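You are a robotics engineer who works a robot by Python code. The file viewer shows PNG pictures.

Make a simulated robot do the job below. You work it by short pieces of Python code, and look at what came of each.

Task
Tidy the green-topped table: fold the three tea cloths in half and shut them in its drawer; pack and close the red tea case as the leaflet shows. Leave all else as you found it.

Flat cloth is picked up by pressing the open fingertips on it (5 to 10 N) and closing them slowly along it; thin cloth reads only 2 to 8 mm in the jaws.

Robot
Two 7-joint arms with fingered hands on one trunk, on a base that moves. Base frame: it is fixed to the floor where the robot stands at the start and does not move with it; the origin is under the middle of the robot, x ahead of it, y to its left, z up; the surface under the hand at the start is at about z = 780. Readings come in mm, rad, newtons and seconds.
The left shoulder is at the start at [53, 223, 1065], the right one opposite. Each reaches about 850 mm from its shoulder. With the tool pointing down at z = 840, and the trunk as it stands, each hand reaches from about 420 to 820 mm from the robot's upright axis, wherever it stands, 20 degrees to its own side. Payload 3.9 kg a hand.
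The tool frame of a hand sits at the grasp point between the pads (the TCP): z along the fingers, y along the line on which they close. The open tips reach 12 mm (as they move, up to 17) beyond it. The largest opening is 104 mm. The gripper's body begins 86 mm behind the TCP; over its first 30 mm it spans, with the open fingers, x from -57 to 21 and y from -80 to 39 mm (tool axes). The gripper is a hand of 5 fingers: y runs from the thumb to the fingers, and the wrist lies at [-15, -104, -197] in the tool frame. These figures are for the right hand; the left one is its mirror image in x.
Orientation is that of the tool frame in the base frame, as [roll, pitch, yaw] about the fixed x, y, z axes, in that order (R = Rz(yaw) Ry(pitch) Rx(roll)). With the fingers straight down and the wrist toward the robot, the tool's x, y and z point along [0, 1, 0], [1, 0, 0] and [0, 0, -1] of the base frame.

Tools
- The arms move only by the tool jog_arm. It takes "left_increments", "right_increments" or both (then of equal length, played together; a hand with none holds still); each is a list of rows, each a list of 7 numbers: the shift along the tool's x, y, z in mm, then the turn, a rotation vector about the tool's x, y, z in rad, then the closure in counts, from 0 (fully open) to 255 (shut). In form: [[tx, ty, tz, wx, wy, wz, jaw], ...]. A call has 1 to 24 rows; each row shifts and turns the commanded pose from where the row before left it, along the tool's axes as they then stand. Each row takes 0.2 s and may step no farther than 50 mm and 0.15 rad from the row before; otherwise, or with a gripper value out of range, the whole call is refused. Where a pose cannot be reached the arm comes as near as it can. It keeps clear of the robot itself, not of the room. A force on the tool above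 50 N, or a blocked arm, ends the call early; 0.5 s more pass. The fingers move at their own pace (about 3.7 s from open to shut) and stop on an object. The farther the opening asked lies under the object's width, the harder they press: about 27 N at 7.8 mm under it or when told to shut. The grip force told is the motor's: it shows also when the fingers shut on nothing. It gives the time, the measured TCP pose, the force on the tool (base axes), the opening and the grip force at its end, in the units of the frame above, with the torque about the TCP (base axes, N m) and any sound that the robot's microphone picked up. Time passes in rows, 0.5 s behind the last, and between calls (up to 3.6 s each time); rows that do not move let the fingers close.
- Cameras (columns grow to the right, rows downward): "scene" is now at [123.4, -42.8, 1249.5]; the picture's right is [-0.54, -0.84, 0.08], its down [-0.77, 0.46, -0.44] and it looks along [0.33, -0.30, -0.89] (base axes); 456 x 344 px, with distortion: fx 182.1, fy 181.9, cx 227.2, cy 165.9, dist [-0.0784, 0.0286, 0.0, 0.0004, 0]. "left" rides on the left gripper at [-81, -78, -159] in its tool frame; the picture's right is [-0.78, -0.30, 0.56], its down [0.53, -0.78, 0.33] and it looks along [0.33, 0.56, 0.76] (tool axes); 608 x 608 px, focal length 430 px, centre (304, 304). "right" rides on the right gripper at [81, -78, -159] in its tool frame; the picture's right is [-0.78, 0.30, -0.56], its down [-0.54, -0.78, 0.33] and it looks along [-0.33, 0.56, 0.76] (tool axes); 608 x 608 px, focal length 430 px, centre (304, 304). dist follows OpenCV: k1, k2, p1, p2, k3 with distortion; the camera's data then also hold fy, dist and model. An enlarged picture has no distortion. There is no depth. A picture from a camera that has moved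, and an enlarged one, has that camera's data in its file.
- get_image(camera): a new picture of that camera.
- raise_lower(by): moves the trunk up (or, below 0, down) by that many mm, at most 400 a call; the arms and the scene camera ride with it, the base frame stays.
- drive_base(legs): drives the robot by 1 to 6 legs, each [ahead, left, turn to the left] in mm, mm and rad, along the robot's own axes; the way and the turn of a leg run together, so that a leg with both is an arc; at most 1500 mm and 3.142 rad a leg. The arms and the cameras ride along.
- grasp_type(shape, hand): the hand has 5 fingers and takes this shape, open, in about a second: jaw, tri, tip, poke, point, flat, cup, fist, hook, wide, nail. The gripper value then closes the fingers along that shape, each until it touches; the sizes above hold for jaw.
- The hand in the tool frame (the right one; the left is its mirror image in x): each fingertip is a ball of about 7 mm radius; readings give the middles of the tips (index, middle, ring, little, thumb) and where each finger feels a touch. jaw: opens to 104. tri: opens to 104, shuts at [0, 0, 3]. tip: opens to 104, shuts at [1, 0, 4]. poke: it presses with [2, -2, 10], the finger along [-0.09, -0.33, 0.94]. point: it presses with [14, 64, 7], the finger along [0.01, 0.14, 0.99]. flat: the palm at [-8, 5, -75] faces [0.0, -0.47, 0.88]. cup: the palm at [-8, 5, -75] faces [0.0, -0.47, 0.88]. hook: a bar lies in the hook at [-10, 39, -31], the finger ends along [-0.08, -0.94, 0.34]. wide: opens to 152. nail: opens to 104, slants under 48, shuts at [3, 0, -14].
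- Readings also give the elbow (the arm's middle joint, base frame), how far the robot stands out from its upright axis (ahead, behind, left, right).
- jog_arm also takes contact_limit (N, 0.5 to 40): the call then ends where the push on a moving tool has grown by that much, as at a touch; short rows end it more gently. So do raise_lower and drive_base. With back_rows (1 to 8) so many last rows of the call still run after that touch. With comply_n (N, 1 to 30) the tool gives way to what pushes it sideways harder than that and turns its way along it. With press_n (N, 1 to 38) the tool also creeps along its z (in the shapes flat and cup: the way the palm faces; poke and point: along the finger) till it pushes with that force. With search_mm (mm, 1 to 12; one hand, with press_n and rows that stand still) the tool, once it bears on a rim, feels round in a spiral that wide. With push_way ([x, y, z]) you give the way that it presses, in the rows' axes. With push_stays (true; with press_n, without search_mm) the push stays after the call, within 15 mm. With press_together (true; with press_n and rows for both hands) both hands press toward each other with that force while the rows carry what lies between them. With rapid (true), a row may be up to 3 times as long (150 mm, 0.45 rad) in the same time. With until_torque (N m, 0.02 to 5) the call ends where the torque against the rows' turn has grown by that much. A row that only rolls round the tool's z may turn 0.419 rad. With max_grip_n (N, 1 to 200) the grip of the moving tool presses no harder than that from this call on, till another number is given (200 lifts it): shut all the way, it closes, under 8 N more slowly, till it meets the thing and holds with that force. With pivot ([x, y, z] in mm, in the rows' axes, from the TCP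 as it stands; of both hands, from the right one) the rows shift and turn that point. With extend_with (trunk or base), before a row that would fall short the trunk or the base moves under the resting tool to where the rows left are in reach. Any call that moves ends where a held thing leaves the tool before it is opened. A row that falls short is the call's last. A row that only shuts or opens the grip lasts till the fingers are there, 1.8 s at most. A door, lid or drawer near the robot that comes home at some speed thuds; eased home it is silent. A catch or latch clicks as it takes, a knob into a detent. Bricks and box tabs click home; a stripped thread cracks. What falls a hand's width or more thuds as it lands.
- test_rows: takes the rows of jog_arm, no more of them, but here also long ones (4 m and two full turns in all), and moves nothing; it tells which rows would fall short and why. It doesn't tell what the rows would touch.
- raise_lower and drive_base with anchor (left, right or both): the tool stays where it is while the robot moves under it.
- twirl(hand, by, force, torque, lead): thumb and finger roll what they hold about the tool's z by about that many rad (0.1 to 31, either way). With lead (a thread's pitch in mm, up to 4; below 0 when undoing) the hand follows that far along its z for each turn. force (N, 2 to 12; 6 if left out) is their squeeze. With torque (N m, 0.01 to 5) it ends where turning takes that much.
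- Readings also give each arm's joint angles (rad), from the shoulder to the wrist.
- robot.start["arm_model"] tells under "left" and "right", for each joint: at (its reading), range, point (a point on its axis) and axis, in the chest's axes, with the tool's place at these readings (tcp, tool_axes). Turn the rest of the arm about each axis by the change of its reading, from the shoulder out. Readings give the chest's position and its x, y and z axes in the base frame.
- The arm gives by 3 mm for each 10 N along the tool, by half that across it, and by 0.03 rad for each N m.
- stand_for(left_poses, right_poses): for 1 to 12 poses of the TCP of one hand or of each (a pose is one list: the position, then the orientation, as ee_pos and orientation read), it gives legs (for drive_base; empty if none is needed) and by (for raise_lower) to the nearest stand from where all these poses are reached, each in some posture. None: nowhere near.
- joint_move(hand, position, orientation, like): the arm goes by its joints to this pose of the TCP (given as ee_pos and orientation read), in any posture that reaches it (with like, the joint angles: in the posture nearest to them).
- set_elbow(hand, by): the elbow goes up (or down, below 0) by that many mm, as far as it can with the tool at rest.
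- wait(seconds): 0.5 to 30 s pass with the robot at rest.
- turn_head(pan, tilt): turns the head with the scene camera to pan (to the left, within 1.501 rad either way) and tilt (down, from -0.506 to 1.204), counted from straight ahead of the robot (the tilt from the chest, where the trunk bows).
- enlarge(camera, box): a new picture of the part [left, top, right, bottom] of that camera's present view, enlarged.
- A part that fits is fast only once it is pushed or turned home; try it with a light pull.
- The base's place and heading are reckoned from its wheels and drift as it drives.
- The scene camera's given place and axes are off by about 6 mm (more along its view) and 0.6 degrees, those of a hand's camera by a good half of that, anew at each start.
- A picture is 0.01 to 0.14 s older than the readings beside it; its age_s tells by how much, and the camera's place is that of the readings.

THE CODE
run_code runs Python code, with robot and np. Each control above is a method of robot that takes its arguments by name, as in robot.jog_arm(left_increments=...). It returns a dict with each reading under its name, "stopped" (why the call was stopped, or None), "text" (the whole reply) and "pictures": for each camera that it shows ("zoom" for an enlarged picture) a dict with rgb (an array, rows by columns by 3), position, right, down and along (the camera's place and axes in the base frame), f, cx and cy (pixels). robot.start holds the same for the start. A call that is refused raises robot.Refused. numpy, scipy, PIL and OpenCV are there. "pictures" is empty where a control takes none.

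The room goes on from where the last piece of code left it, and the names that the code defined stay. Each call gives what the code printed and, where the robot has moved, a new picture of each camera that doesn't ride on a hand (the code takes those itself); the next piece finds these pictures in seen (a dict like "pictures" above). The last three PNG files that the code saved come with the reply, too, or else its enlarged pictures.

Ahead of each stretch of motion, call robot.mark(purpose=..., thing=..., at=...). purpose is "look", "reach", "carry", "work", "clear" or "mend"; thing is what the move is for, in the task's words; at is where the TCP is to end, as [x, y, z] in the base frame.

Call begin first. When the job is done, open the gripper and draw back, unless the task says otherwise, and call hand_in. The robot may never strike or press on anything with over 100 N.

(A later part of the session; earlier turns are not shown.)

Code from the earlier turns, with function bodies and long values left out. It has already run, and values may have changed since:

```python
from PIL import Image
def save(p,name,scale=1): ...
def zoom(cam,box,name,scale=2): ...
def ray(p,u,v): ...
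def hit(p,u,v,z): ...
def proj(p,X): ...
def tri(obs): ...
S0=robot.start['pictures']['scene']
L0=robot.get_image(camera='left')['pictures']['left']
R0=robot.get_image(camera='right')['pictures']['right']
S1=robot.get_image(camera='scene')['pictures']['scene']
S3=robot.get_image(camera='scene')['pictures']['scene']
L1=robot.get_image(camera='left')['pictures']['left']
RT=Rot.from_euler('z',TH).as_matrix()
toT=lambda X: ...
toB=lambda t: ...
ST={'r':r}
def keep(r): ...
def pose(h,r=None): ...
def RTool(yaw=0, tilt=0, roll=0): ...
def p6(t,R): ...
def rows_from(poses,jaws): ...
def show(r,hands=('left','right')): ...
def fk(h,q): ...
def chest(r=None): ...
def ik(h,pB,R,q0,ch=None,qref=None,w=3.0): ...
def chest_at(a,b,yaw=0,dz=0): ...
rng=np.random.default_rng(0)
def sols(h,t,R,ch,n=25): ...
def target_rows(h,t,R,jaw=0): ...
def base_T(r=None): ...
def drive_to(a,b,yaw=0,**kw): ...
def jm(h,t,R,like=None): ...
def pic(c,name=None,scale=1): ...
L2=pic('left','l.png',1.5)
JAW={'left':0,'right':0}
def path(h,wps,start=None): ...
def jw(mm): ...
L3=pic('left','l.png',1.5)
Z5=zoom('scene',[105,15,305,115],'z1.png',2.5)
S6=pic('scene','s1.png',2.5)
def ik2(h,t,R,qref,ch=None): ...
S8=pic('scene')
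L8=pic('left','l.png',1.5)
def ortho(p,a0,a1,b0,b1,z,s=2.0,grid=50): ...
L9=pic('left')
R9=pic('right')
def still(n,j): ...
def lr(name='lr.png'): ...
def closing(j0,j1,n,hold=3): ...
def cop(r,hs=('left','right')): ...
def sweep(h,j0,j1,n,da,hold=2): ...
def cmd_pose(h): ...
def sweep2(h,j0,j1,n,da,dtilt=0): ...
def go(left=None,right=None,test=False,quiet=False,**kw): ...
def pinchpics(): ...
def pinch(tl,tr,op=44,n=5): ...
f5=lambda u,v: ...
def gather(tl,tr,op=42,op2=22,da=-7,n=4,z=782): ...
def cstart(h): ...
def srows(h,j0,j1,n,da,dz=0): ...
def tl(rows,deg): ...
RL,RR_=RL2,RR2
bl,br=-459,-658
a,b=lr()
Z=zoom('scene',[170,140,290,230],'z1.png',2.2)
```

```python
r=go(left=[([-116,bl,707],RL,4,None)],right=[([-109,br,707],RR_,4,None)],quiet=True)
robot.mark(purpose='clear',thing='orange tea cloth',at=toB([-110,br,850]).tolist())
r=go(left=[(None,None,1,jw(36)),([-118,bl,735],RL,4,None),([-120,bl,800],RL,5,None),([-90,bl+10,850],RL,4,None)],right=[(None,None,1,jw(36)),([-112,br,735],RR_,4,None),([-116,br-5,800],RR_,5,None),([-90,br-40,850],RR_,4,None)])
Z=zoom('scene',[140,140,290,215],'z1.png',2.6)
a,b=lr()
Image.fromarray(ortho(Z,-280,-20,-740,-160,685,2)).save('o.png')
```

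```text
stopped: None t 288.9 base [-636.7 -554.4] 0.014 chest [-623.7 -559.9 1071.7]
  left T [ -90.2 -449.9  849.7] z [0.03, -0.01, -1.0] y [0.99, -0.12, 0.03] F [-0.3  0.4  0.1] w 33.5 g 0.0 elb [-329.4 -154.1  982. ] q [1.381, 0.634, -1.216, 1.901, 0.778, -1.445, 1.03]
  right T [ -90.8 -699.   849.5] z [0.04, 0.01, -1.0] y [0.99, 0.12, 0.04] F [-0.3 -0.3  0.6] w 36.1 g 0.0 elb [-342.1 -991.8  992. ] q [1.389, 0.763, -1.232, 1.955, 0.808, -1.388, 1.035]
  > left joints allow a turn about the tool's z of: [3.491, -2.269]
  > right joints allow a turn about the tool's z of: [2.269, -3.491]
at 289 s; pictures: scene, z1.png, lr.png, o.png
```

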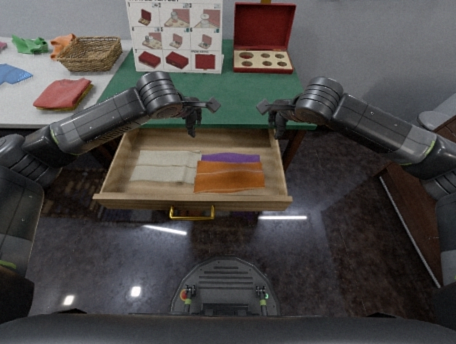

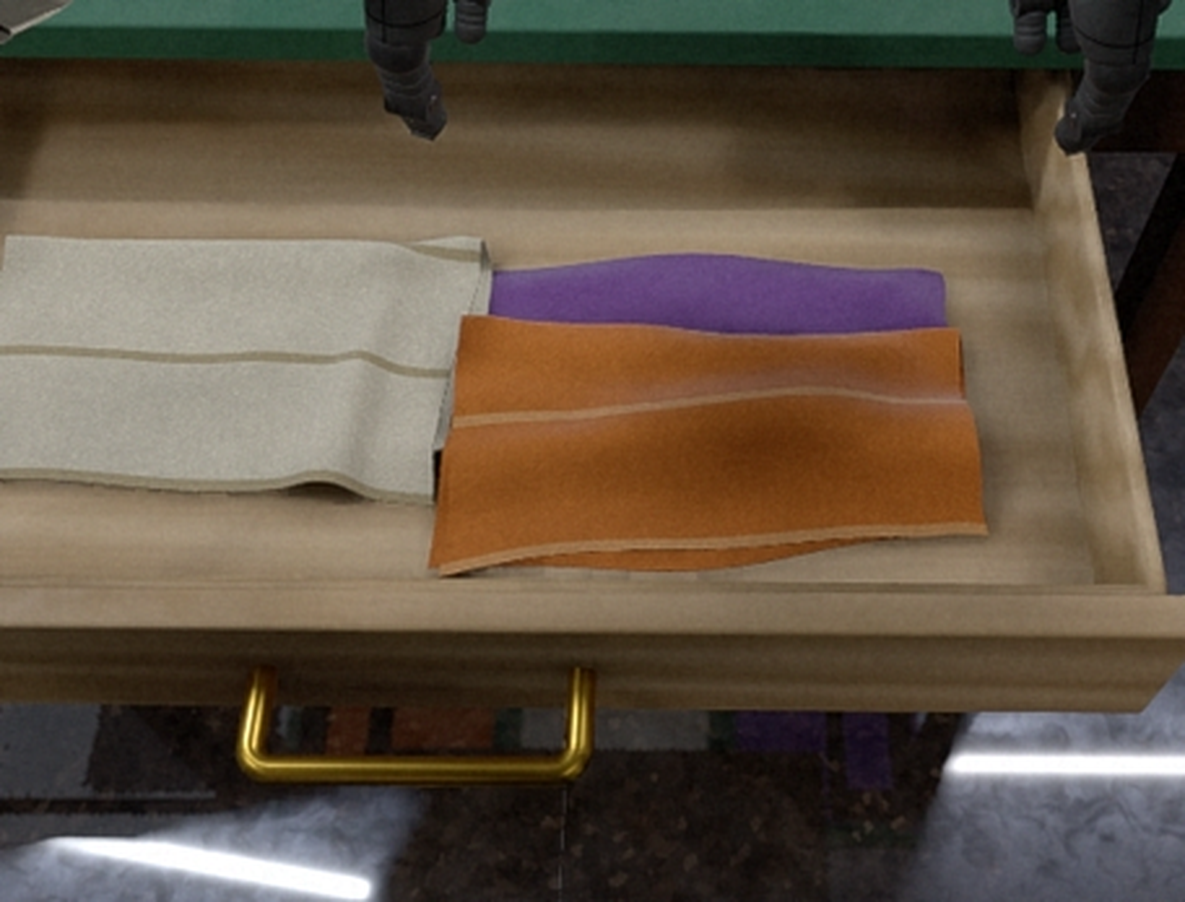

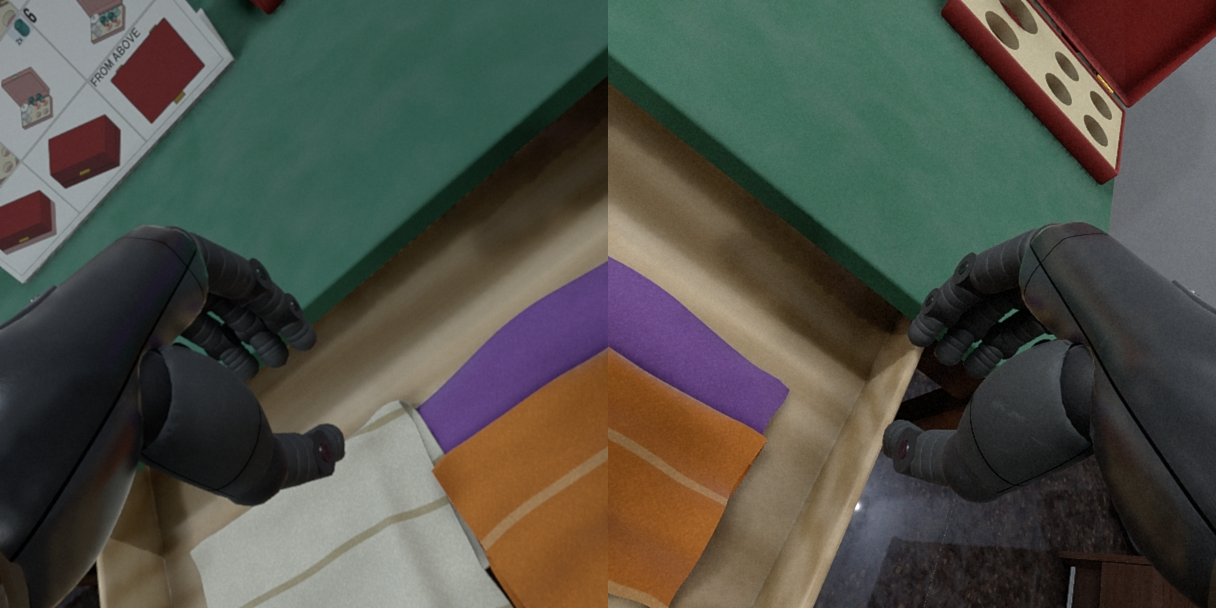

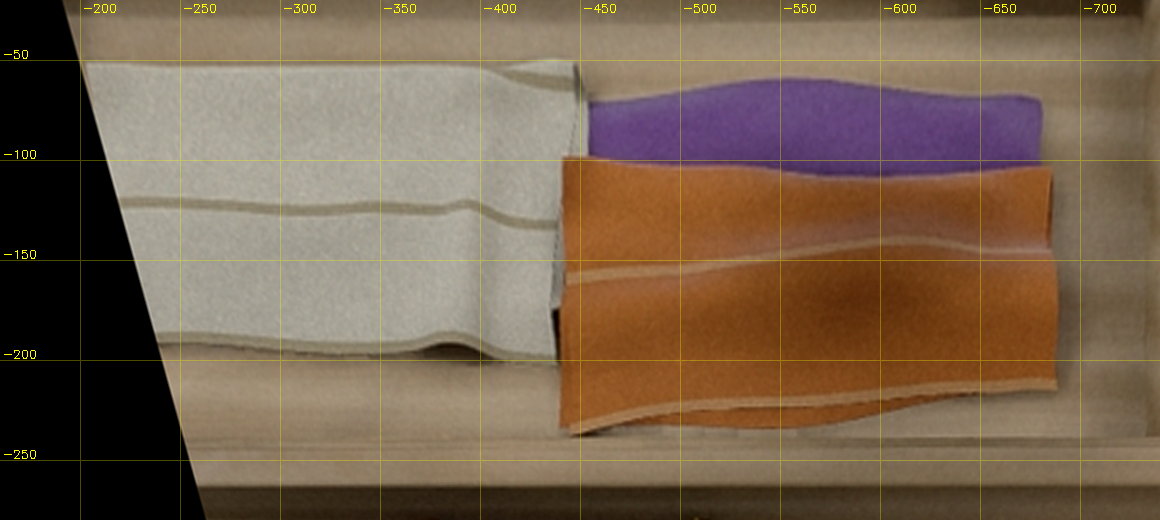

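```python
print([toT(hit(Z,u/2.6,v/2.6,709.5)) for u,v in [(253,768),(580,772),(415,770)]])
print('table edge',toT(hit(Z,600/2.6,36/2.6,780)))
for tilt,bb in ((30,-440),(40,-440),(46,-435)):
    Rh=RTool(0,tilt)
    wl=[([-220,-445,810],RTool(-3,tilt*0.7),6,jw(32)),([-322,bb,770],RTool(0,tilt),6,None),([-338,bb,735],Rh,3,None),([-333,bb,706],Rh,4,None)]
    go(left=wl,test=True)
```

```text
[array([-329.8, -385.7,  709.5]), array([-330. , -513.3,  709.5]), array([-329.9, -449. ,  709.5])]
table edge [  -2.4 -509.9  780. ]
left hand would fall short: row 7, 8, 9, 10, 11, 12 (row 7: joint 4 at its end (1 is at the shoulder); short by 6.0 mm and 0.0 rad; another posture of the arm reaches the last pose; with extend_with the robot looks for a place from which the rows are in reach)
left_increments 19 24.5 0.058
left hand would fall short: row 7, 8, 9, 10, 11 (row 7: joint 4 at its end (1 is at the shoulder); short by 6.0 mm and 0.0 rad; another posture of the arm reaches the last pose; with extend_with the robot looks for a place from which the rows are in reach)
left_increments 19 24.5 0.078
left hand would fall short: row 8 (row 8: joint 4 at its end (1 is at the shoulder); short by 12.0 mm and 0.017 rad; another posture of the arm reaches the last pose; with extend_with the robot looks for a place from which the rows are in reach)
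left_increments 19 24.5 0.09
at 289 s; pictures: scene
```

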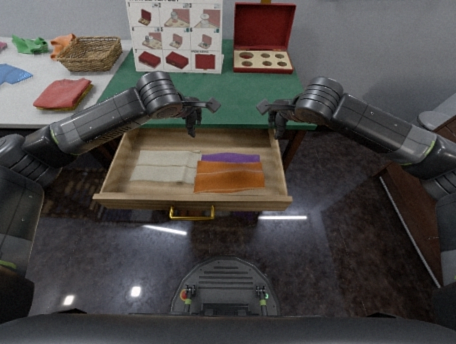

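```python
robot.mark(purpose='reach',thing='drawer handle',at=toB([-329,-448,706]).tolist())
wl=[([-150,-455,825],RTool(-4,28),4,jw(34)),([-230,-450,800],RTool(-1,50),4,None),([-318,-443,785],RTool(0,54),5,None),([-345,-443,735],RTool(0,49),5,None)]
r=go(left=wl)
a=pic('left','l.png',1.4)
P=[proj(a,toB([-331,b_,709.5]))*1.4 for b_ in (-380,-443,-506)];print(P)
```

```text
stopped: None t 292.8 base [-636.7 -554.4] 0.014 chest [-625.2 -559.9 1071.8]
  left T [-344.5 -443.3  733.6] z [0.76, -0.0, -0.65] y [0.65, 0.0, 0.76] F [-0.3  0.4  0. ] w 32.2 g 0.1 elb [-530.6 -129.1  819. ] q [0.403, 0.74, -1.752, 2.286, -1.367, -1.684, 1.632]
  > left joints allow a turn about the tool's z of: [1.047, -1.571]
[array([345.6, 650.5]), array([480.7, 575.5]), array([646.8, 483.4])]
at 293 s; pictures: scene, l.png
```

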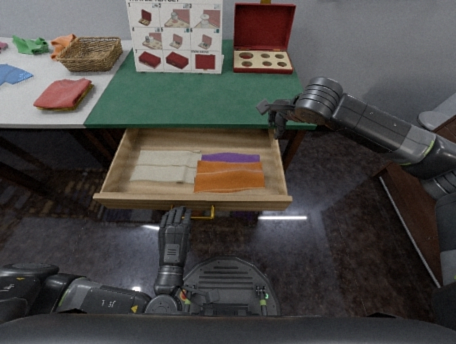

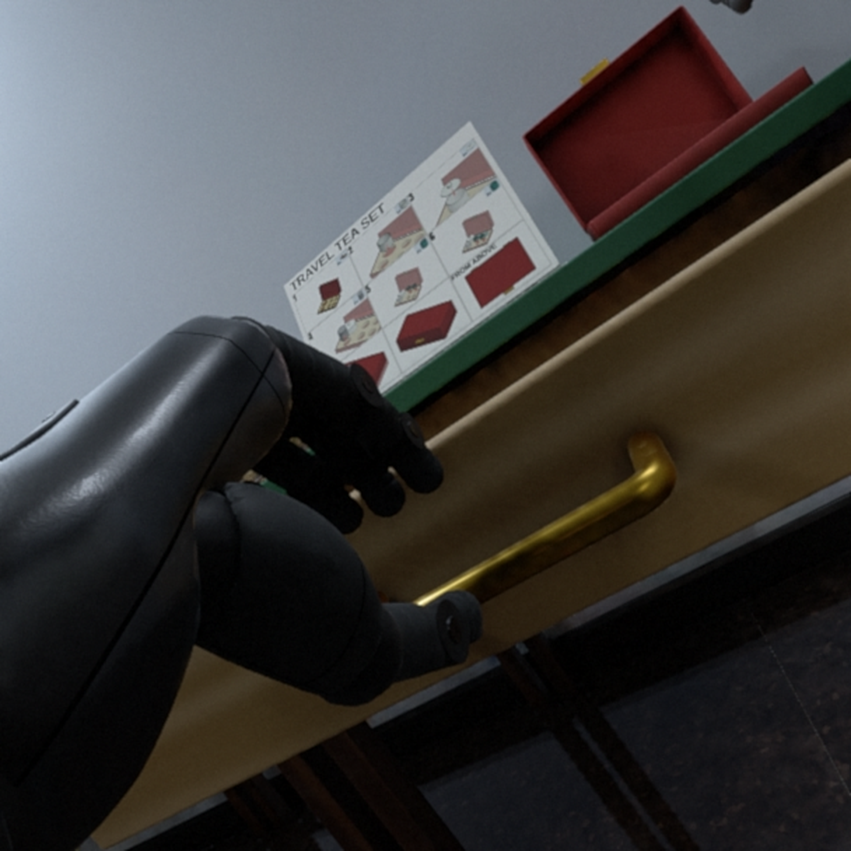

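```python
r=go(left=[([-341,-444,718],RTool(0,50),2,None),([-328,-446,706.5],RTool(0,50),3,None),(None,None,1,255)],max_grip_n=20)
robot.mark(purpose='work',thing='drawer',at=toB([-20,-446,706]).tolist())
t=toT(cstart('left')[0])
r=go(left=[(t+[8,0,0],None,3,255),(t+[140,0,0],None,9,255),(t+[276,0,0],None,9,255),(t+[286,0,0],None,3,255)],comply_n=10)
Z=zoom('scene',[120,110,290,200],'z1.png',2.4)
```

```text
stopped: None t 296.1 base [-636.7 -554.4] 0.014 chest [-624.7 -560.1 1071.7]
  left T [-326.9 -446.3  706.1] z [0.77, 0.01, -0.64] y [0.64, -0.01, 0.77] F [ 2.8 -2.3 -0.1] w 0.0 g 19.8 elb [-525.2 -135.2  815. ] q [0.415, 0.717, -1.723, 2.173, -1.34, -1.642, 1.703]
  > left_touch: [[-4.9, 3.0, -3.6], [11.1, 1.5, -1.2], [28.0, 1.3, -1.6], [42.8, 1.1, -9.1], [0.4, -7.7, -4.0]]
  > left joints allow a turn about the tool's z of: [4.887, -1.92]
stopped: None t 301.3 base [-636.7 -554.4] 0.014 chest [-624.5 -559.2 1071.7]
  left T [ -46.  -444.4  700.3] z [0.76, 0.0, -0.65] y [0.65, -0.0, 0.76] F [-10.5   4.9  -2.3] w 0.0 g 20.0 elb [-415.8 -181.1  835. ] q [0.778, 0.545, -1.342, 1.623, -0.88, -1.073, 1.81]
  > left_touch: [[-6.5, 1.1, -15.0], -, -, [43.5, -1.0, -14.7], [0.9, -11.7, -18.3]]
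  > left joints allow a turn about the tool's z of: [2.094, -2.618]
at 301 s; pictures: scene, z1.png
```

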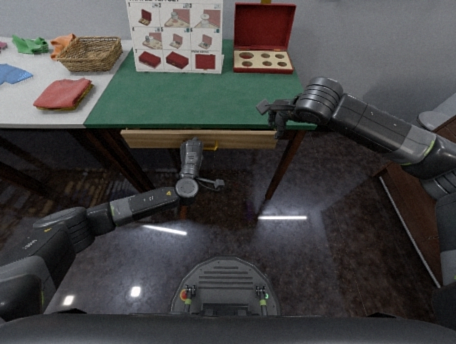

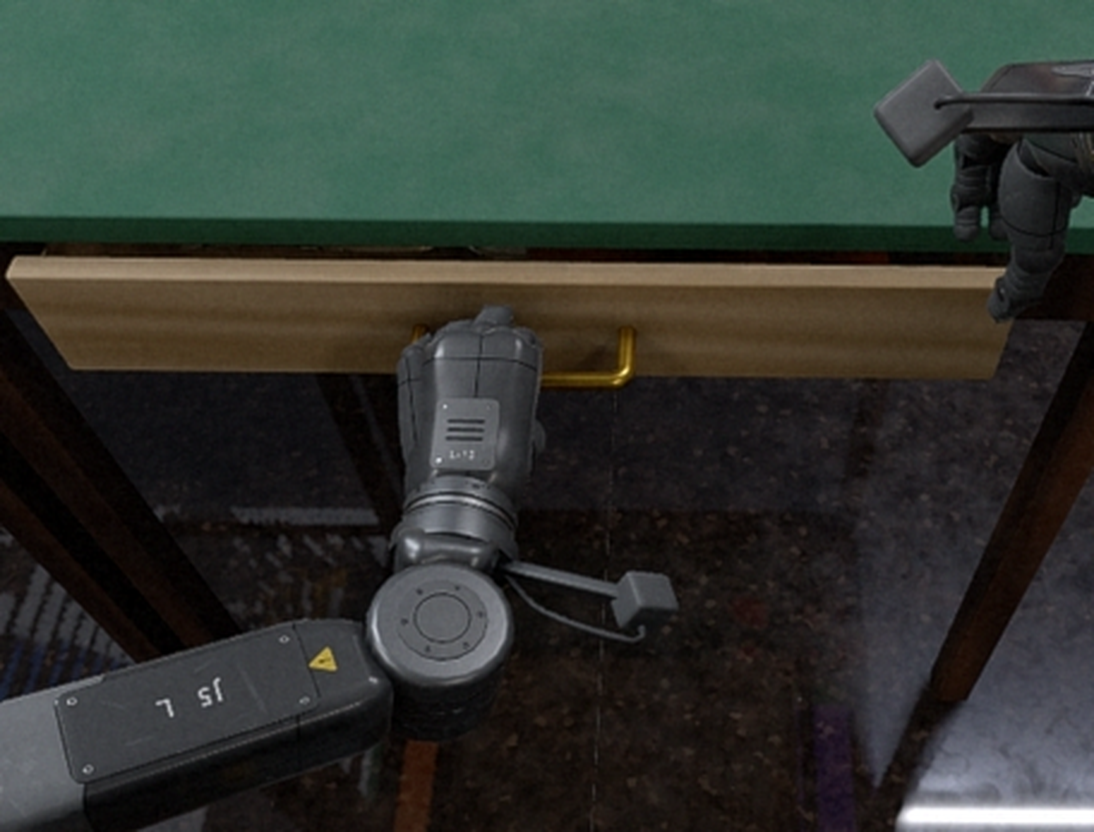

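```python
def shift_rows(h,d,n,j=None):
    R=pose(h)[1]; v=R.T@RT@np.array(d,float)/n
    return [[float(v[0]),float(v[1]),float(v[2]),0,0,0,JAW[h] if j is None else j] for _ in range(n)]
r=keep(robot.jog_arm(left_increments=shift_rows('left',[50,0,0],14),contact_limit=12)); show(r,['left'])
Z=zoom('scene',[120,110,290,200],'z1.png',2.4)
a=pic('left','l.png',1.4)
```

```text
stopped: stopped in row 14 (left hand): the force on the tool changed by as much as was asked; the commanded pose now lies on the row's line, as far along as the tool got t 304.9 base [-636.5 -554.5] 0.014 chest [-623.6 -560.  1071.8]
  left T [   0.  -446.4  694.6] z [0.76, -0.0, -0.65] y [0.65, -0.01, 0.76] F [-4.3  1.2 -5.5] w 0.0 g 20.1 elb [-397.  -202.7  836. ] q [0.827, 0.469, -1.306, 1.443, -0.883, -0.96, 1.852]
  > left_touch: [-, -, -, -, [0.9, -10.1, -24.1]]
  > left joints allow a turn about the tool's z of: [5.585, -2.618]
  > heard: thud
  > stopped in row 14 (left hand): the force on the tool changed by as much as was asked; the commanded pose now lies on the row's line, as far along as the tool got
at 305 s; pictures: scene, z1.png, l.png
```

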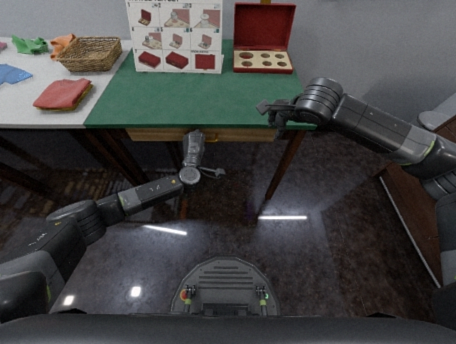

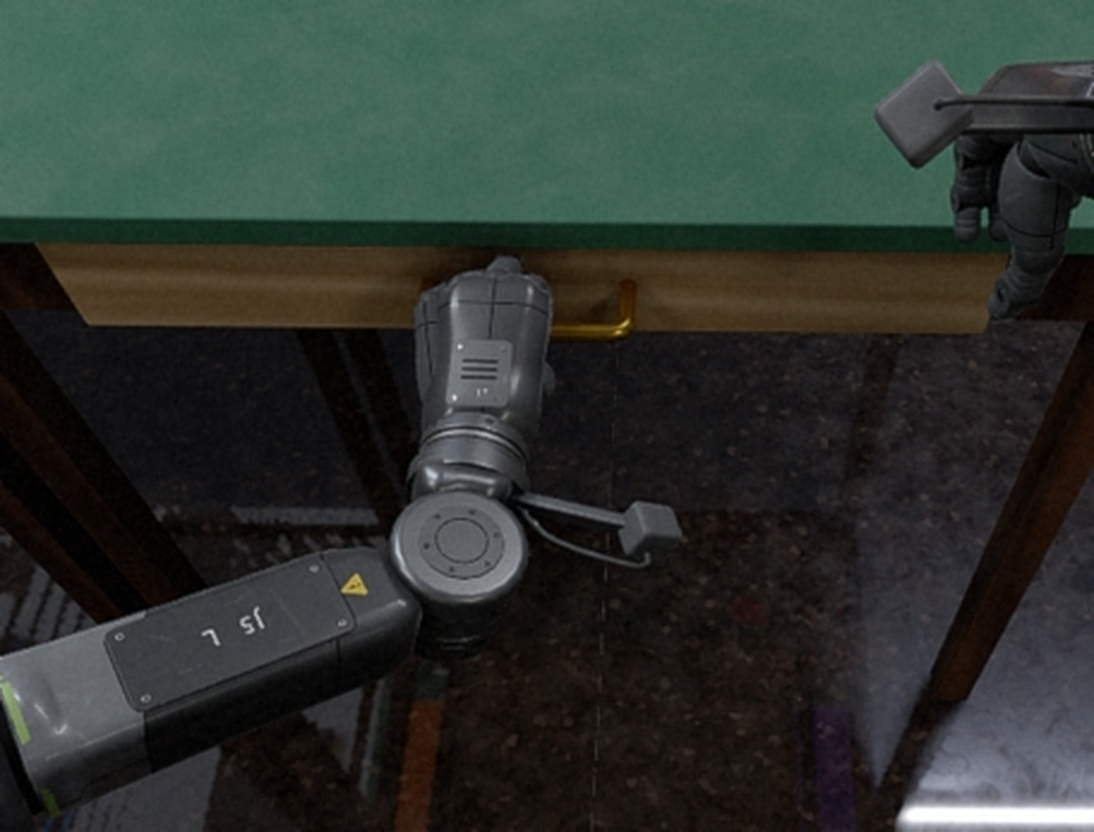

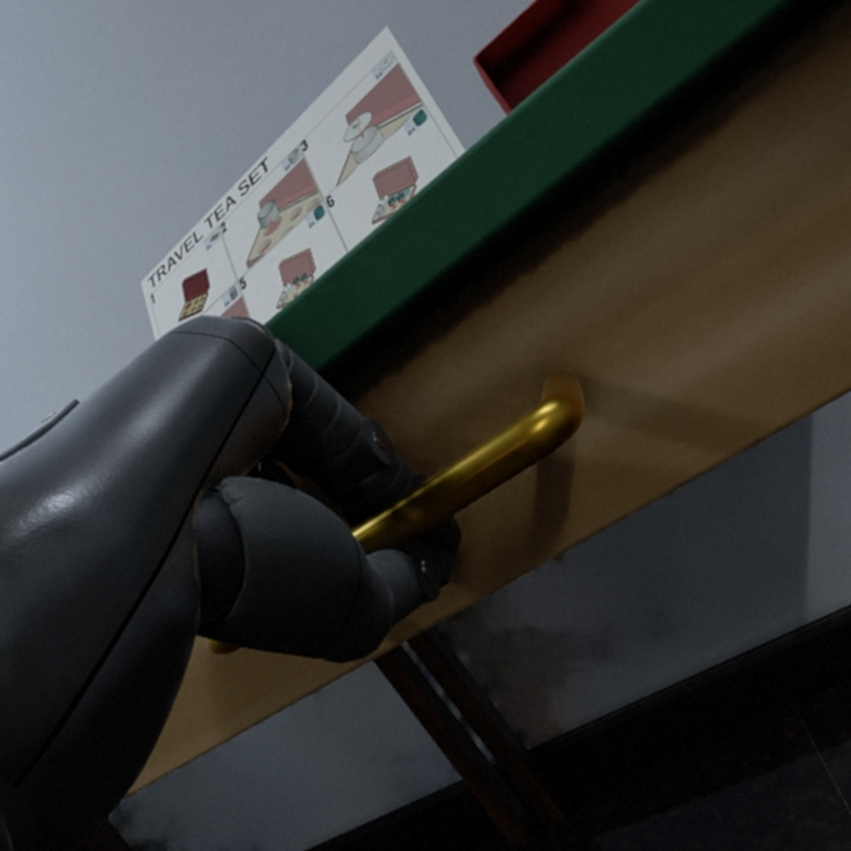

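```python
robot.mark(purpose='clear',thing='drawer handle',at=toB([-110,-446,790]).tolist())
j=jw(25)
rows=[[0,-1.5,-4,0,0,0,255],[0,-1.5,-4,0,0,0,j],[0,0,-2,0,0,0,j],[0,0,-2,0,0,0,j],[0,0,-2,0,0,0,j],[0,0,-2,0,0,0,j],[0,0,-4,0,0,0,j],[0,0,-6,0,0,0,j],[0,0,-10,0,0,0,j],[0,0,-15,0,0,0,j],[0,0,-25,0,0,0,j],[0,0,-30,0,0,0,j],[0,0,-25,0,0,0,j]]
r=keep(robot.jog_arm(left_increments=rows,max_grip_n=10)); JAW['left']=j; show(r,['left'])
Z=zoom('scene',[150,115,240,180],'z1.png',2.2)
a=pic('left','l.png',1.4)
P=[proj(a,toB([-25,b_,709.5]))*1.4 for b_ in (-380,-506)];print(P)
print([proj(Z,toB([-25,b_,709.5]))*2.2 for b_ in (-384,-511)])
```

```text
stopped: None t 308.2 base [-636.7 -554.4] 0.014 chest [-624.  -560.  1071.3]
  left T [-101.  -446.2  779.6] z [0.76, -0.0, -0.65] y [0.65, -0.01, 0.76] F [-0.1  0.2 -0.3] w 27.0 g 0.1 elb [-430.6 -148.4  849. ] q [0.764, 0.66, -1.3, 2.016, -0.754, -1.241, 1.564]
  > left joints allow a turn about the tool's z of: [2.094, -2.269]
[array([445.4, 651.6]), array([685.5, 523.7])]
[array([390. , 317.5]), array([743.7, 320.4])]
at 308 s; pictures: scene, z1.png, l.png
```

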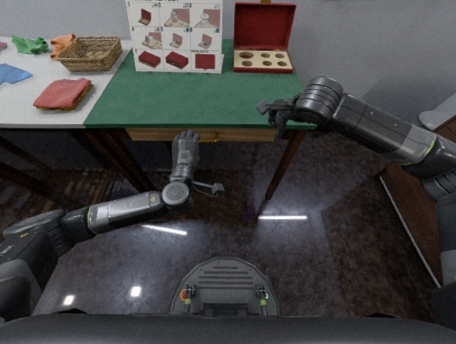

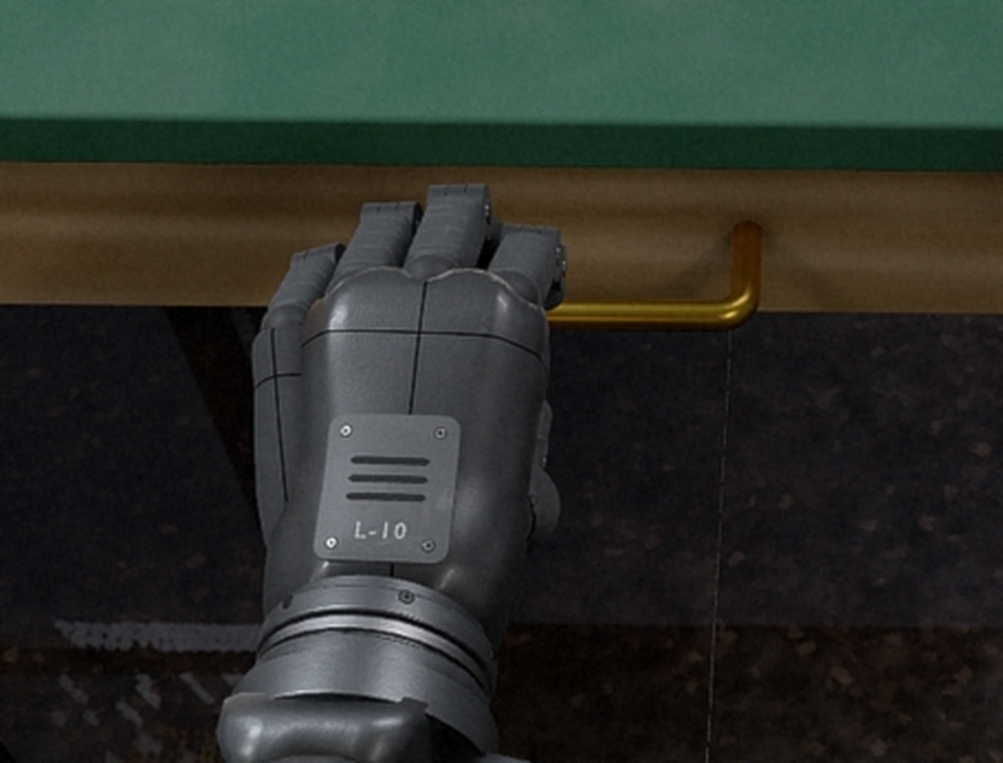

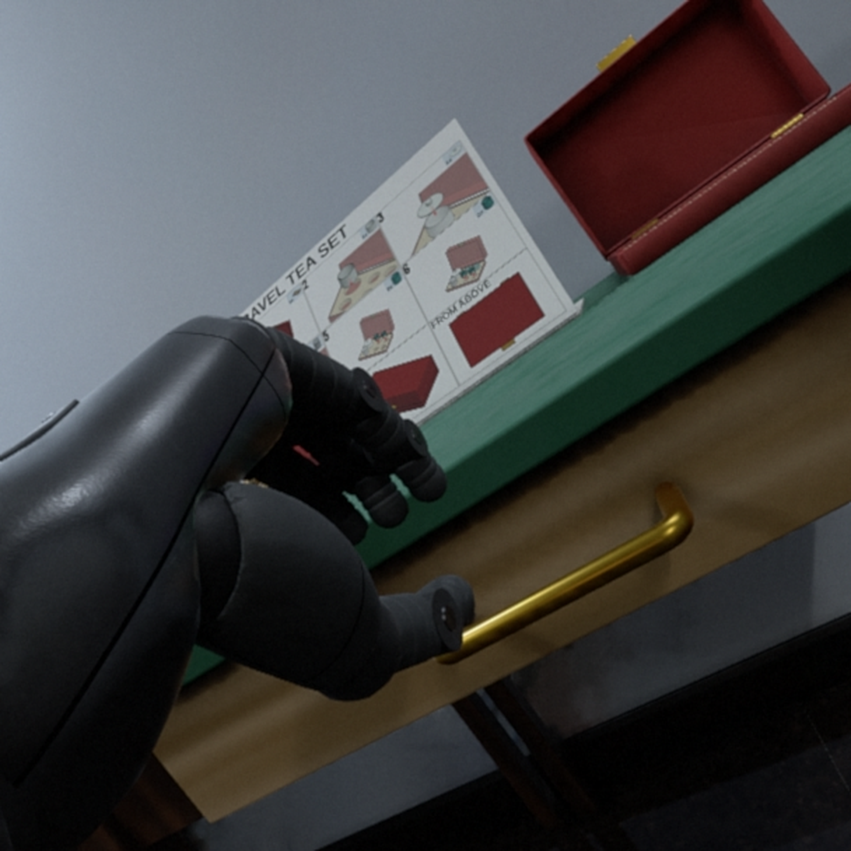

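```python
print(ST['r']['stands out'])
S9=pic('scene')
bt=base_T()
for z in (200,300,400):
    print(z,[ (toT(hit(S9,u,v,z))[:2]-bt[:2]) for u,v in [(226,255),(200,262),(180,280),(171,305),(281,305),(272,280)]])
print('legs',toT(hit(S3,712/2.5,556/2.5,0)),toT(hit(S3,428/2.5,566/2.5,0)))
Z6=zoom('scene',[115,0,305,90],'z1.png',2.6)
save(Z5,'z2.png',2.5)
```

```text
[610.0, 420.0, 480.0, 510.0]
200 [array([261.2,   3.6]), array([224.9, 139.5]), array([139.4, 233.8]), array([ 33.8, 262.9]), array([  39.9, -261.4]), array([ 144.8, -229.6])]
300 [array([250.2,   2.8]), array([217.2, 125.9]), array([139.9, 211.3]), array([ 44.2, 237.7]), array([  49.7, -237.1]), array([ 144.7, -208.3])]
400 [array([239.1,   2.1]), array([209.6, 112.3]), array([140.3, 188.8]), array([ 54.7, 212.5]), array([  59.6, -212.8]), array([ 144.6, -187. ])]
legs [  31.7 -854.7   -0. ] [  3.  -42.4   0. ]
at 308 s; pictures: z1.png, z2.png
```

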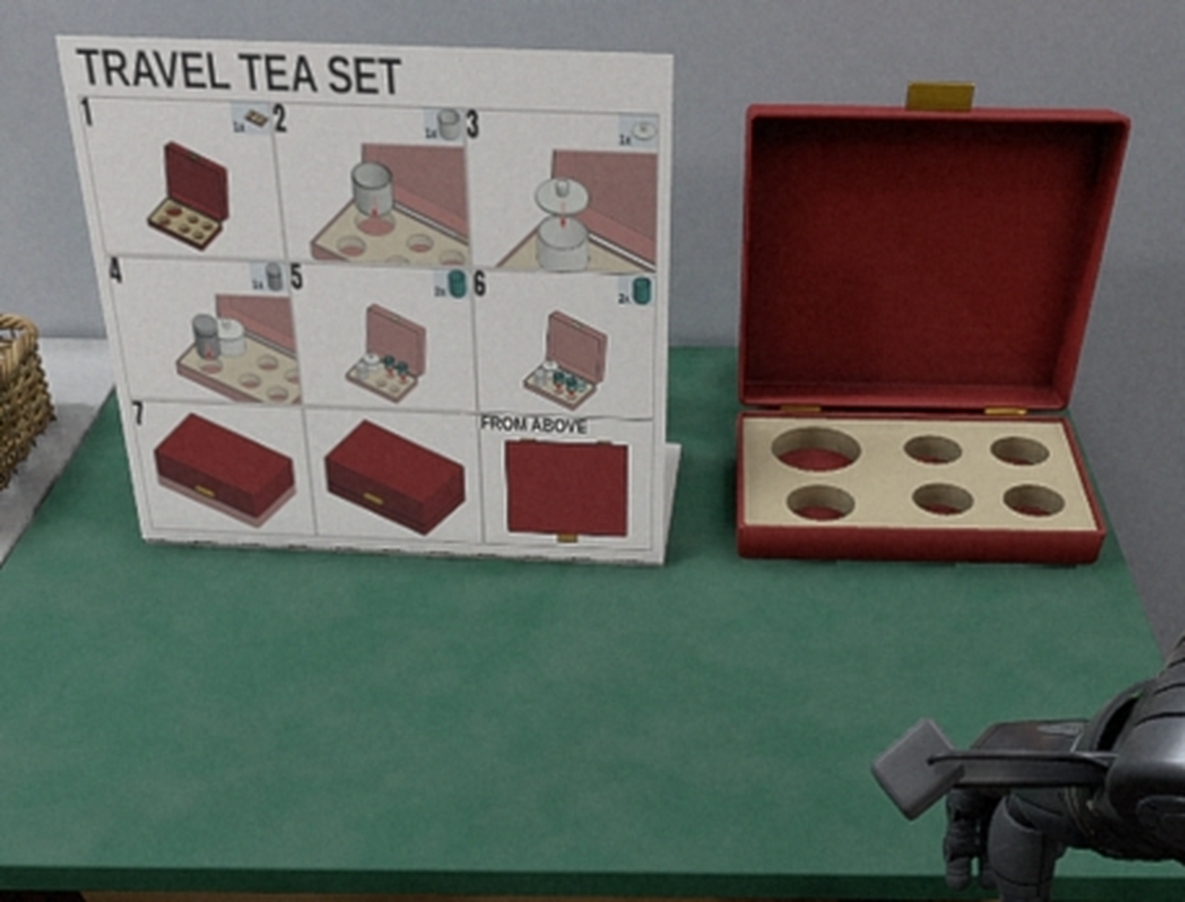

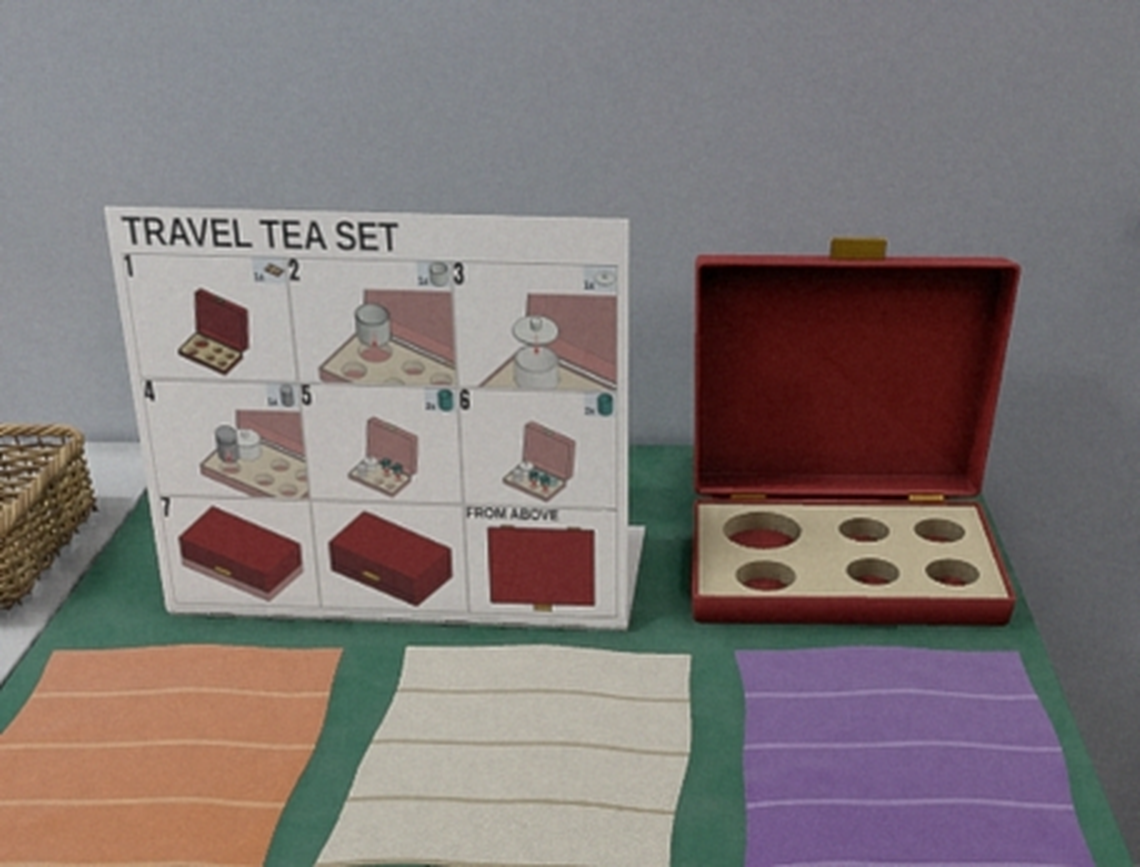

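```python
def T3(obs):
    X,e=tri(obs); return np.round(toT(X),1).tolist(),e
z5=lambda u,v:(Z5,u/2.5,v/2.5); z6=lambda u,v:(Z6,u/2.6,v/2.6)
print('leaf TL',T3([z5(106,207),(L0,195,192),(L2,220/1.5,317/1.5),(L1,20,166)]))
print('leaf TR',T3([z5(628,219),(L2,471/1.5,77/1.5),(S0,598/2.5,0)][:2]+[(L3,419/1.5,25/1.5)]))
print('leaf BL',toT(hit(Z5,166/2.5,612/2.5,783)),toT(hit(L0,356,405,783)),'BR',toT(hit(Z5,627/2.5,629/2.5,781)),toT(hit(R0,219,219,783)),'foot back R',toT(hit(Z5,645/2.5,527/2.5,784)),toT(hit(L9,122,177,784)))
print('lid top L',T3([z5(698,266),(L8,135/1.5,47/1.5),(R0,490,25),(L2,547/1.5,98/1.5)]))
print('lid top R',T3([z5(1020,265),(L3,0,0)][:1]+[(S1,411/2.5,249/2.5),(S8,276,14)]))
print('tab',T3([z5(859,240),(R0,588,122),(L2,640/1.5,5/1.5)][:2]))
print('pot lid knob',T3([(L9,45,176),(S0,0,0)][:1]+[(L9,45,176)]) if False else toT(hit(L9,57,183,790)))
print('table back',toT(hit(Z5,660/2.5,446/2.5,780)))
print('case FL',T3([z5(695,598),(L8,369/1.5,358/1.5),(R0,272,256)]),'FR',T3([z5(1013,599),(L8,738/1.5,46/1.5),(R9,1008-608,203)]))
```

```text
leaf TL ([505.2, -100.7, 1045.3], [13.3, 6.1, 5.6, 2.6])
leaf TR ([489.6, -519.8, 1043.0], [8.5, 3.5, 5.0])
leaf BL [369.  -95.6 783. ] [355.6 -84.2 783. ] BR [ 341.2 -518.4  781. ] [ 344.5 -514.6  783. ] foot back R [ 525.2 -529.1  784. ] [ 527.4 -516.5  784. ]
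lid top L ([580.0, -574.3, 992.2], [9.9, 4.7, 5.4, 2.3])
lid top R ([577.7, -866.8, 990.7], [2.1, 4.4, 3.2])
tab ([648.1, -732.1, 994.8], [4.8, 4.8])
pot lid knob [ 620.1 -420.2  790. ]
table back [ 725.5 -540.1  780. ]
case FL ([328.8, -576.8, 818.6], [3.2, 1.9, 2.7]) FR ([378.6, -869.1, 789.1], [2.6, 2.5, 1.8])
at 308 s; pictures: none, as the robot has not moved
```

```python
s6=lambda u,v,z:toT(hit(S6,u/2.5,v/2.5,z))
print('plinth',s6(325,668,0),s6(560,715,0),s6(970,803,0))
print('counter corner',T3([(S6,297/2.5,412/2.5),(S1,712/2.5,262/2.5)]),'edge',s6(1130,578,900),s6(700,500,900))
print('wall foot',s6(10,755,0),s6(270,556,0),toT(hit(S3,930/2.5,378/2.5,0)))
print('bin',s6(285,600,0),toT(hit(S3,1005/2.5,432/2.5,0)))
print('rail',T3([(S3,853/2.5,62/2.5),(S1,428/2.5,203/2.5)]),T3([(S6,90/2.5,340/2.5),(S1,568/2.5,180/2.5)]))
```

```text
plinth [  226.4 -1785.4     0. ] [ -575.4 -1819.4     0. ] [-1873.3 -1817.1     0. ]
counter corner ([254.2, -1725.8, 900.4], [12.0, 12.0]) edge [-1770.8 -1674.4   900. ] [ -797.6 -1676.7   900. ]
wall foot [  780.8 -1367.      0. ] [  812.1 -2257.2     0. ] [  734.8 -1870.2     0. ]
bin [  563.3 -2031.5     0. ] [  469.4 -2016.6     0. ]
rail ([762.2, -1078.3, 1003.5], [4.7, 4.7]) ([720.7, -1600.0, 1035.9], [9.7, 9.7])
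at 308 s; pictures: none, as the robot has not moved
```

```python
CAM={'right':(np.array([81,-78,-159.]),np.array([[-0.78,0.30,-0.56],[-0.54,-0.78,0.33],[-0.33,0.56,0.76]])),
     'left':(np.array([-81,-78,-159.]),np.array([[-0.78,-0.30,0.56],[0.53,-0.78,0.33],[0.33,0.56,0.76]]))}
def simcam(h,t,R):
    c,A=CAM[h]; A=A/np.linalg.norm(A,axis=1)[:,None]
    return dict(position=toB(t)+R@c,right=R@A[0],down=R@A[1],along=R@A[2],f=430.,cx=304.,cy=304.)
QUADS=[np.array([[360,-88,780],[343,-516,780],[490,-520,1045],[505,-95,1045]],float),
       np.array([[518,-575,820],[518,-860,820],[580,-866,992],[580,-575,992]],float),
       np.array([[585,-575,796],[585,-860,796],[646,-866,968],[646,-575,968]],float),
       np.array([[580,-575,992],[580,-866,992],[646,-866,968],[646,-575,968]],float),
       np.array([[518,-575,820],[585,-575,796],[646,-575,968],[580,-575,992]],float)]
def blocked(c,X):
    for Q in QUADS:
        u=Q[1]-Q[0];v=Q[3]-Q[0]
        try: s=np.linalg.solve(np.stack([u,v,c-X],1),c-Q[0])
        except Exception: continue
        if 0<=s[0]<=1 and 0<=s[1]<=1 and 0<s[2]<0.999: return True
    return False
G=[np.array([a_,b_,830.]) for a_ in (580,640,700) for b_ in np.arange(-120,-860,-60) if not (b_<-560 and a_<630)]
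def cover(h,t,R):
    p=simcam(h,t,R); c=toT(p['position']); n=[]
    for X in G:
        if (toB(X)-p['position'])@p['along']<50: n.append(0); continue
        u,v=proj(p,toB(X)); um=u if h=='right' else 608-u
        n.append(int(5<u<603 and 5<v<603 and not (um>290 and v>220 and v<560+ (um-400)*0.3) and not blocked(c,X)))
    return np.array(n)
ch=chest_at(-190,-560)
res=[]
for h,q0_ in (('right',ST['r']['right_joint angles']),('left',[1.4,0.5,-1.2,1.2,0.8,-1.4,0.8])):
    cand=[]
    for i in range(2500):
        t=np.array([rng.uniform(380,560),rng.uniform(-800,-250),rng.uniform(1080,1250)]);o=(rng.uniform(-70,70),rng.uniform(-35,20),rng.uniform(-25,25))
        R=RTool(*o); w=toB(t)+R@np.array([-15 if h=='right' else 15,-104,-197]); sh=ch[0]+ch[1]@np.array([39.4,-221 if h=='right' else 225,0])
        if np.linalg.norm(w-sh)>615: continue
        cand.append((cover(h,t,R).sum(),t,o))
    cand.sort(key=lambda x:-x[0]);k=0
    for n,t,o in cand[:60]:
        q,e,pts=ik(h,toB(t),RTool(*o),np.array(q0_),ch,w=2)
        if e<2:
            print(h,n,len(G),t,np.round(o),np.round(q,2).tolist(),''.join(map(str,cover(h,t,RTool(*o)))));k+=1
            if k>4: break
```

```text
right 23 34 [ 386.9 -609.6 1151.9] [ -7. -31.  24.] [1.97, 0.16, -0.84, 0.77, 1.43, -1.91, 0.83] 1111111111111111000000111111100000
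right 20 34 [ 490.9 -728.4 1104.7] [34.  3. 14.] [1.88, 0.33, -0.81, 0.66, 1.38, -1.54, -0.17] 0011111111111110000001111111000000
right 19 34 [ 402.1 -524.7 1159.1] [ -8. -15.   9.] [2.11, -0.11, -0.99, 0.64, 1.15, -1.83, 0.89] 0001111100111111000000111111110000
right 19 34 [ 479.  -627.  1165.8] [27.  7. 12.] [1.96, 0.21, -0.88, 0.81, 1.29, -1.47, 0.19] 0000011111111111000001111111100000
right 18 34 [ 440.9 -624.1 1151.6] [16. -5. 14.] [1.97, 0.21, -0.92, 0.87, 1.28, -1.65, 0.43] 0000001111111111000001111111100000
left 25 34 [ 453.5 -340.1 1086. ] [ 49. -33. -24.] [1.8, 0.51, -0.82, 0.99, 1.2, -1.83, 1.25] 1110111111111111100001111111110000
left 24 34 [ 392.8 -536.5 1118.7] [ 39. -32.  -5.] [2.1, 0.02, -1.24, 0.64, 1.47, -1.98, 1.33] 1111111111111111000001111111100000
left 24 34 [ 405.3 -512.5 1148.3] [ 48. -29. -14.] [2.04, 0.14, -1.02, 0.86, 1.28, -1.98, 1.54] 1111111111111111000001111111100000
left 24 34 [ 383.2 -561.9 1168. ] [ 55. -30. -19.] [2.06, 0.1, -0.99, 0.98, 1.29, -1.98, 1.81] 1111111111111111000001111111100000
left 24 34 [ 390.5 -321.7 1092.1] [ 29. -31. -12.] [1.91, 0.57, -1.02, 1.03, 1.4, -1.98, 0.97] 1111111111111111000001111111100000
at 308 s; pictures: none, as the robot has not moved
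```

```python
p=pic('scene','s0.png',2)
```

```text
at 308 s; pictures: s0.png
```

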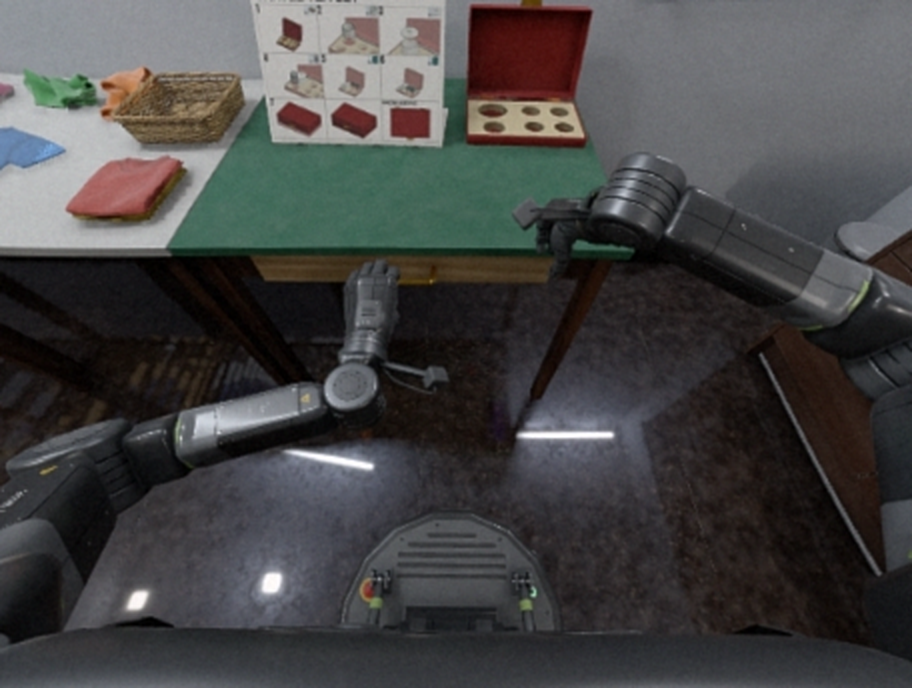

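```python
z1=zoom('scene',[120,0,230,80],'z1.png',2)
z2=zoom('scene',[220,0,310,80],'z2.png',2)
print(z1['rgb'].shape)
show(ST['r'])
print(ST['r']['text'])
```

```text
(347, 456, 3)
stopped: None t 308.2 base [-636.7 -554.4] 0.014 chest [-624.  -560.  1071.3]
  left T [-101.  -446.2  779.6] z [0.76, -0.0, -0.65] y [0.65, -0.01, 0.76] F [-0.1  0.2 -0.3] w 27.0 g 0.1 elb [-430.6 -148.4  849. ] q [0.764, 0.66, -1.3, 2.016, -0.754, -1.241, 1.564]
  right T [ -90.7 -698.9  848.8] z [0.04, 0.01, -1.0] y [0.99, 0.12, 0.04] F [-0.2 -0.1  0.3] w 36.1 g 0.0 elb [-342.1 -991.8  991. ] q [1.389, 0.761, -1.232, 1.953, 0.808, -1.388, 1.035]
  > left joints allow a turn about the tool's z of: [2.094, -2.269]
clock: 308.2
left_ee_pos: [48.0, -213.1, 779.6]
left_orientation: [2.274, -0.006, 1.363]
left_contact_force: [-0.1, 0.2, -0.3]
left_ft_torque: [0.02, 0.05, -0.03]
left_grip_width: 27.0
left_grasp_force: 0.1
left_shape: jaw
left_fingertips: [[-6.7, 19.6, 2.6], [11.0, 18.8, 3.8], [27.3, 19.6, 0.0], [41.7, 21.8, -11.7], [-0.3, -21.8, 3.9]]
left_joint angles: [0.764, 0.66, -1.3, 2.016, -0.754, -1.241, 1.564]
left_elbow: [-215.0, 145.0, 849.0]
right_ee_pos: [7.2, -462.6, 848.8]
right_orientation: [3.105, -0.009, 1.484]
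right_contact_force: [-0.2, -0.1, 0.3]
right_ft_torque: [-0.01, 0.0, -0.01]
right_grip_width: 36.1
right_grasp_force: 0.0
right_shape: jaw
right_fingertips: [[5.9, 25.4, 3.8], [-11.2, 24.9, 4.5], [-27.7, 25.2, -0.2], [-42.0, 28.1, -13.0], [-0.1, -25.7, 2.9]]
right_joint angles: [1.389, 0.761, -1.232, 1.953, 0.808, -1.388, 1.035]
right_elbow: [-298.0, -699.0, 991.0]
left joints allow a turn about the tool's z of: [2.094, -2.269]
trunk travel left (down, up): [-189.0, 202.0]
robot x, y, heading: [-498.5, -211.3, -0.189]
stands out: [610.0, 420.0, 480.0, 510.0]
chest position: [-487.2, -219.3, 1071.3]
chest axes: [[0.9711, -0.187, -0.1485], [0.1892, 0.9819, 0.0002], [0.1458, -0.0283, 0.9889]]
head pan, tilt: [-0.002, 0.848]
at 308 s; pictures: z1.png, z2.png
```

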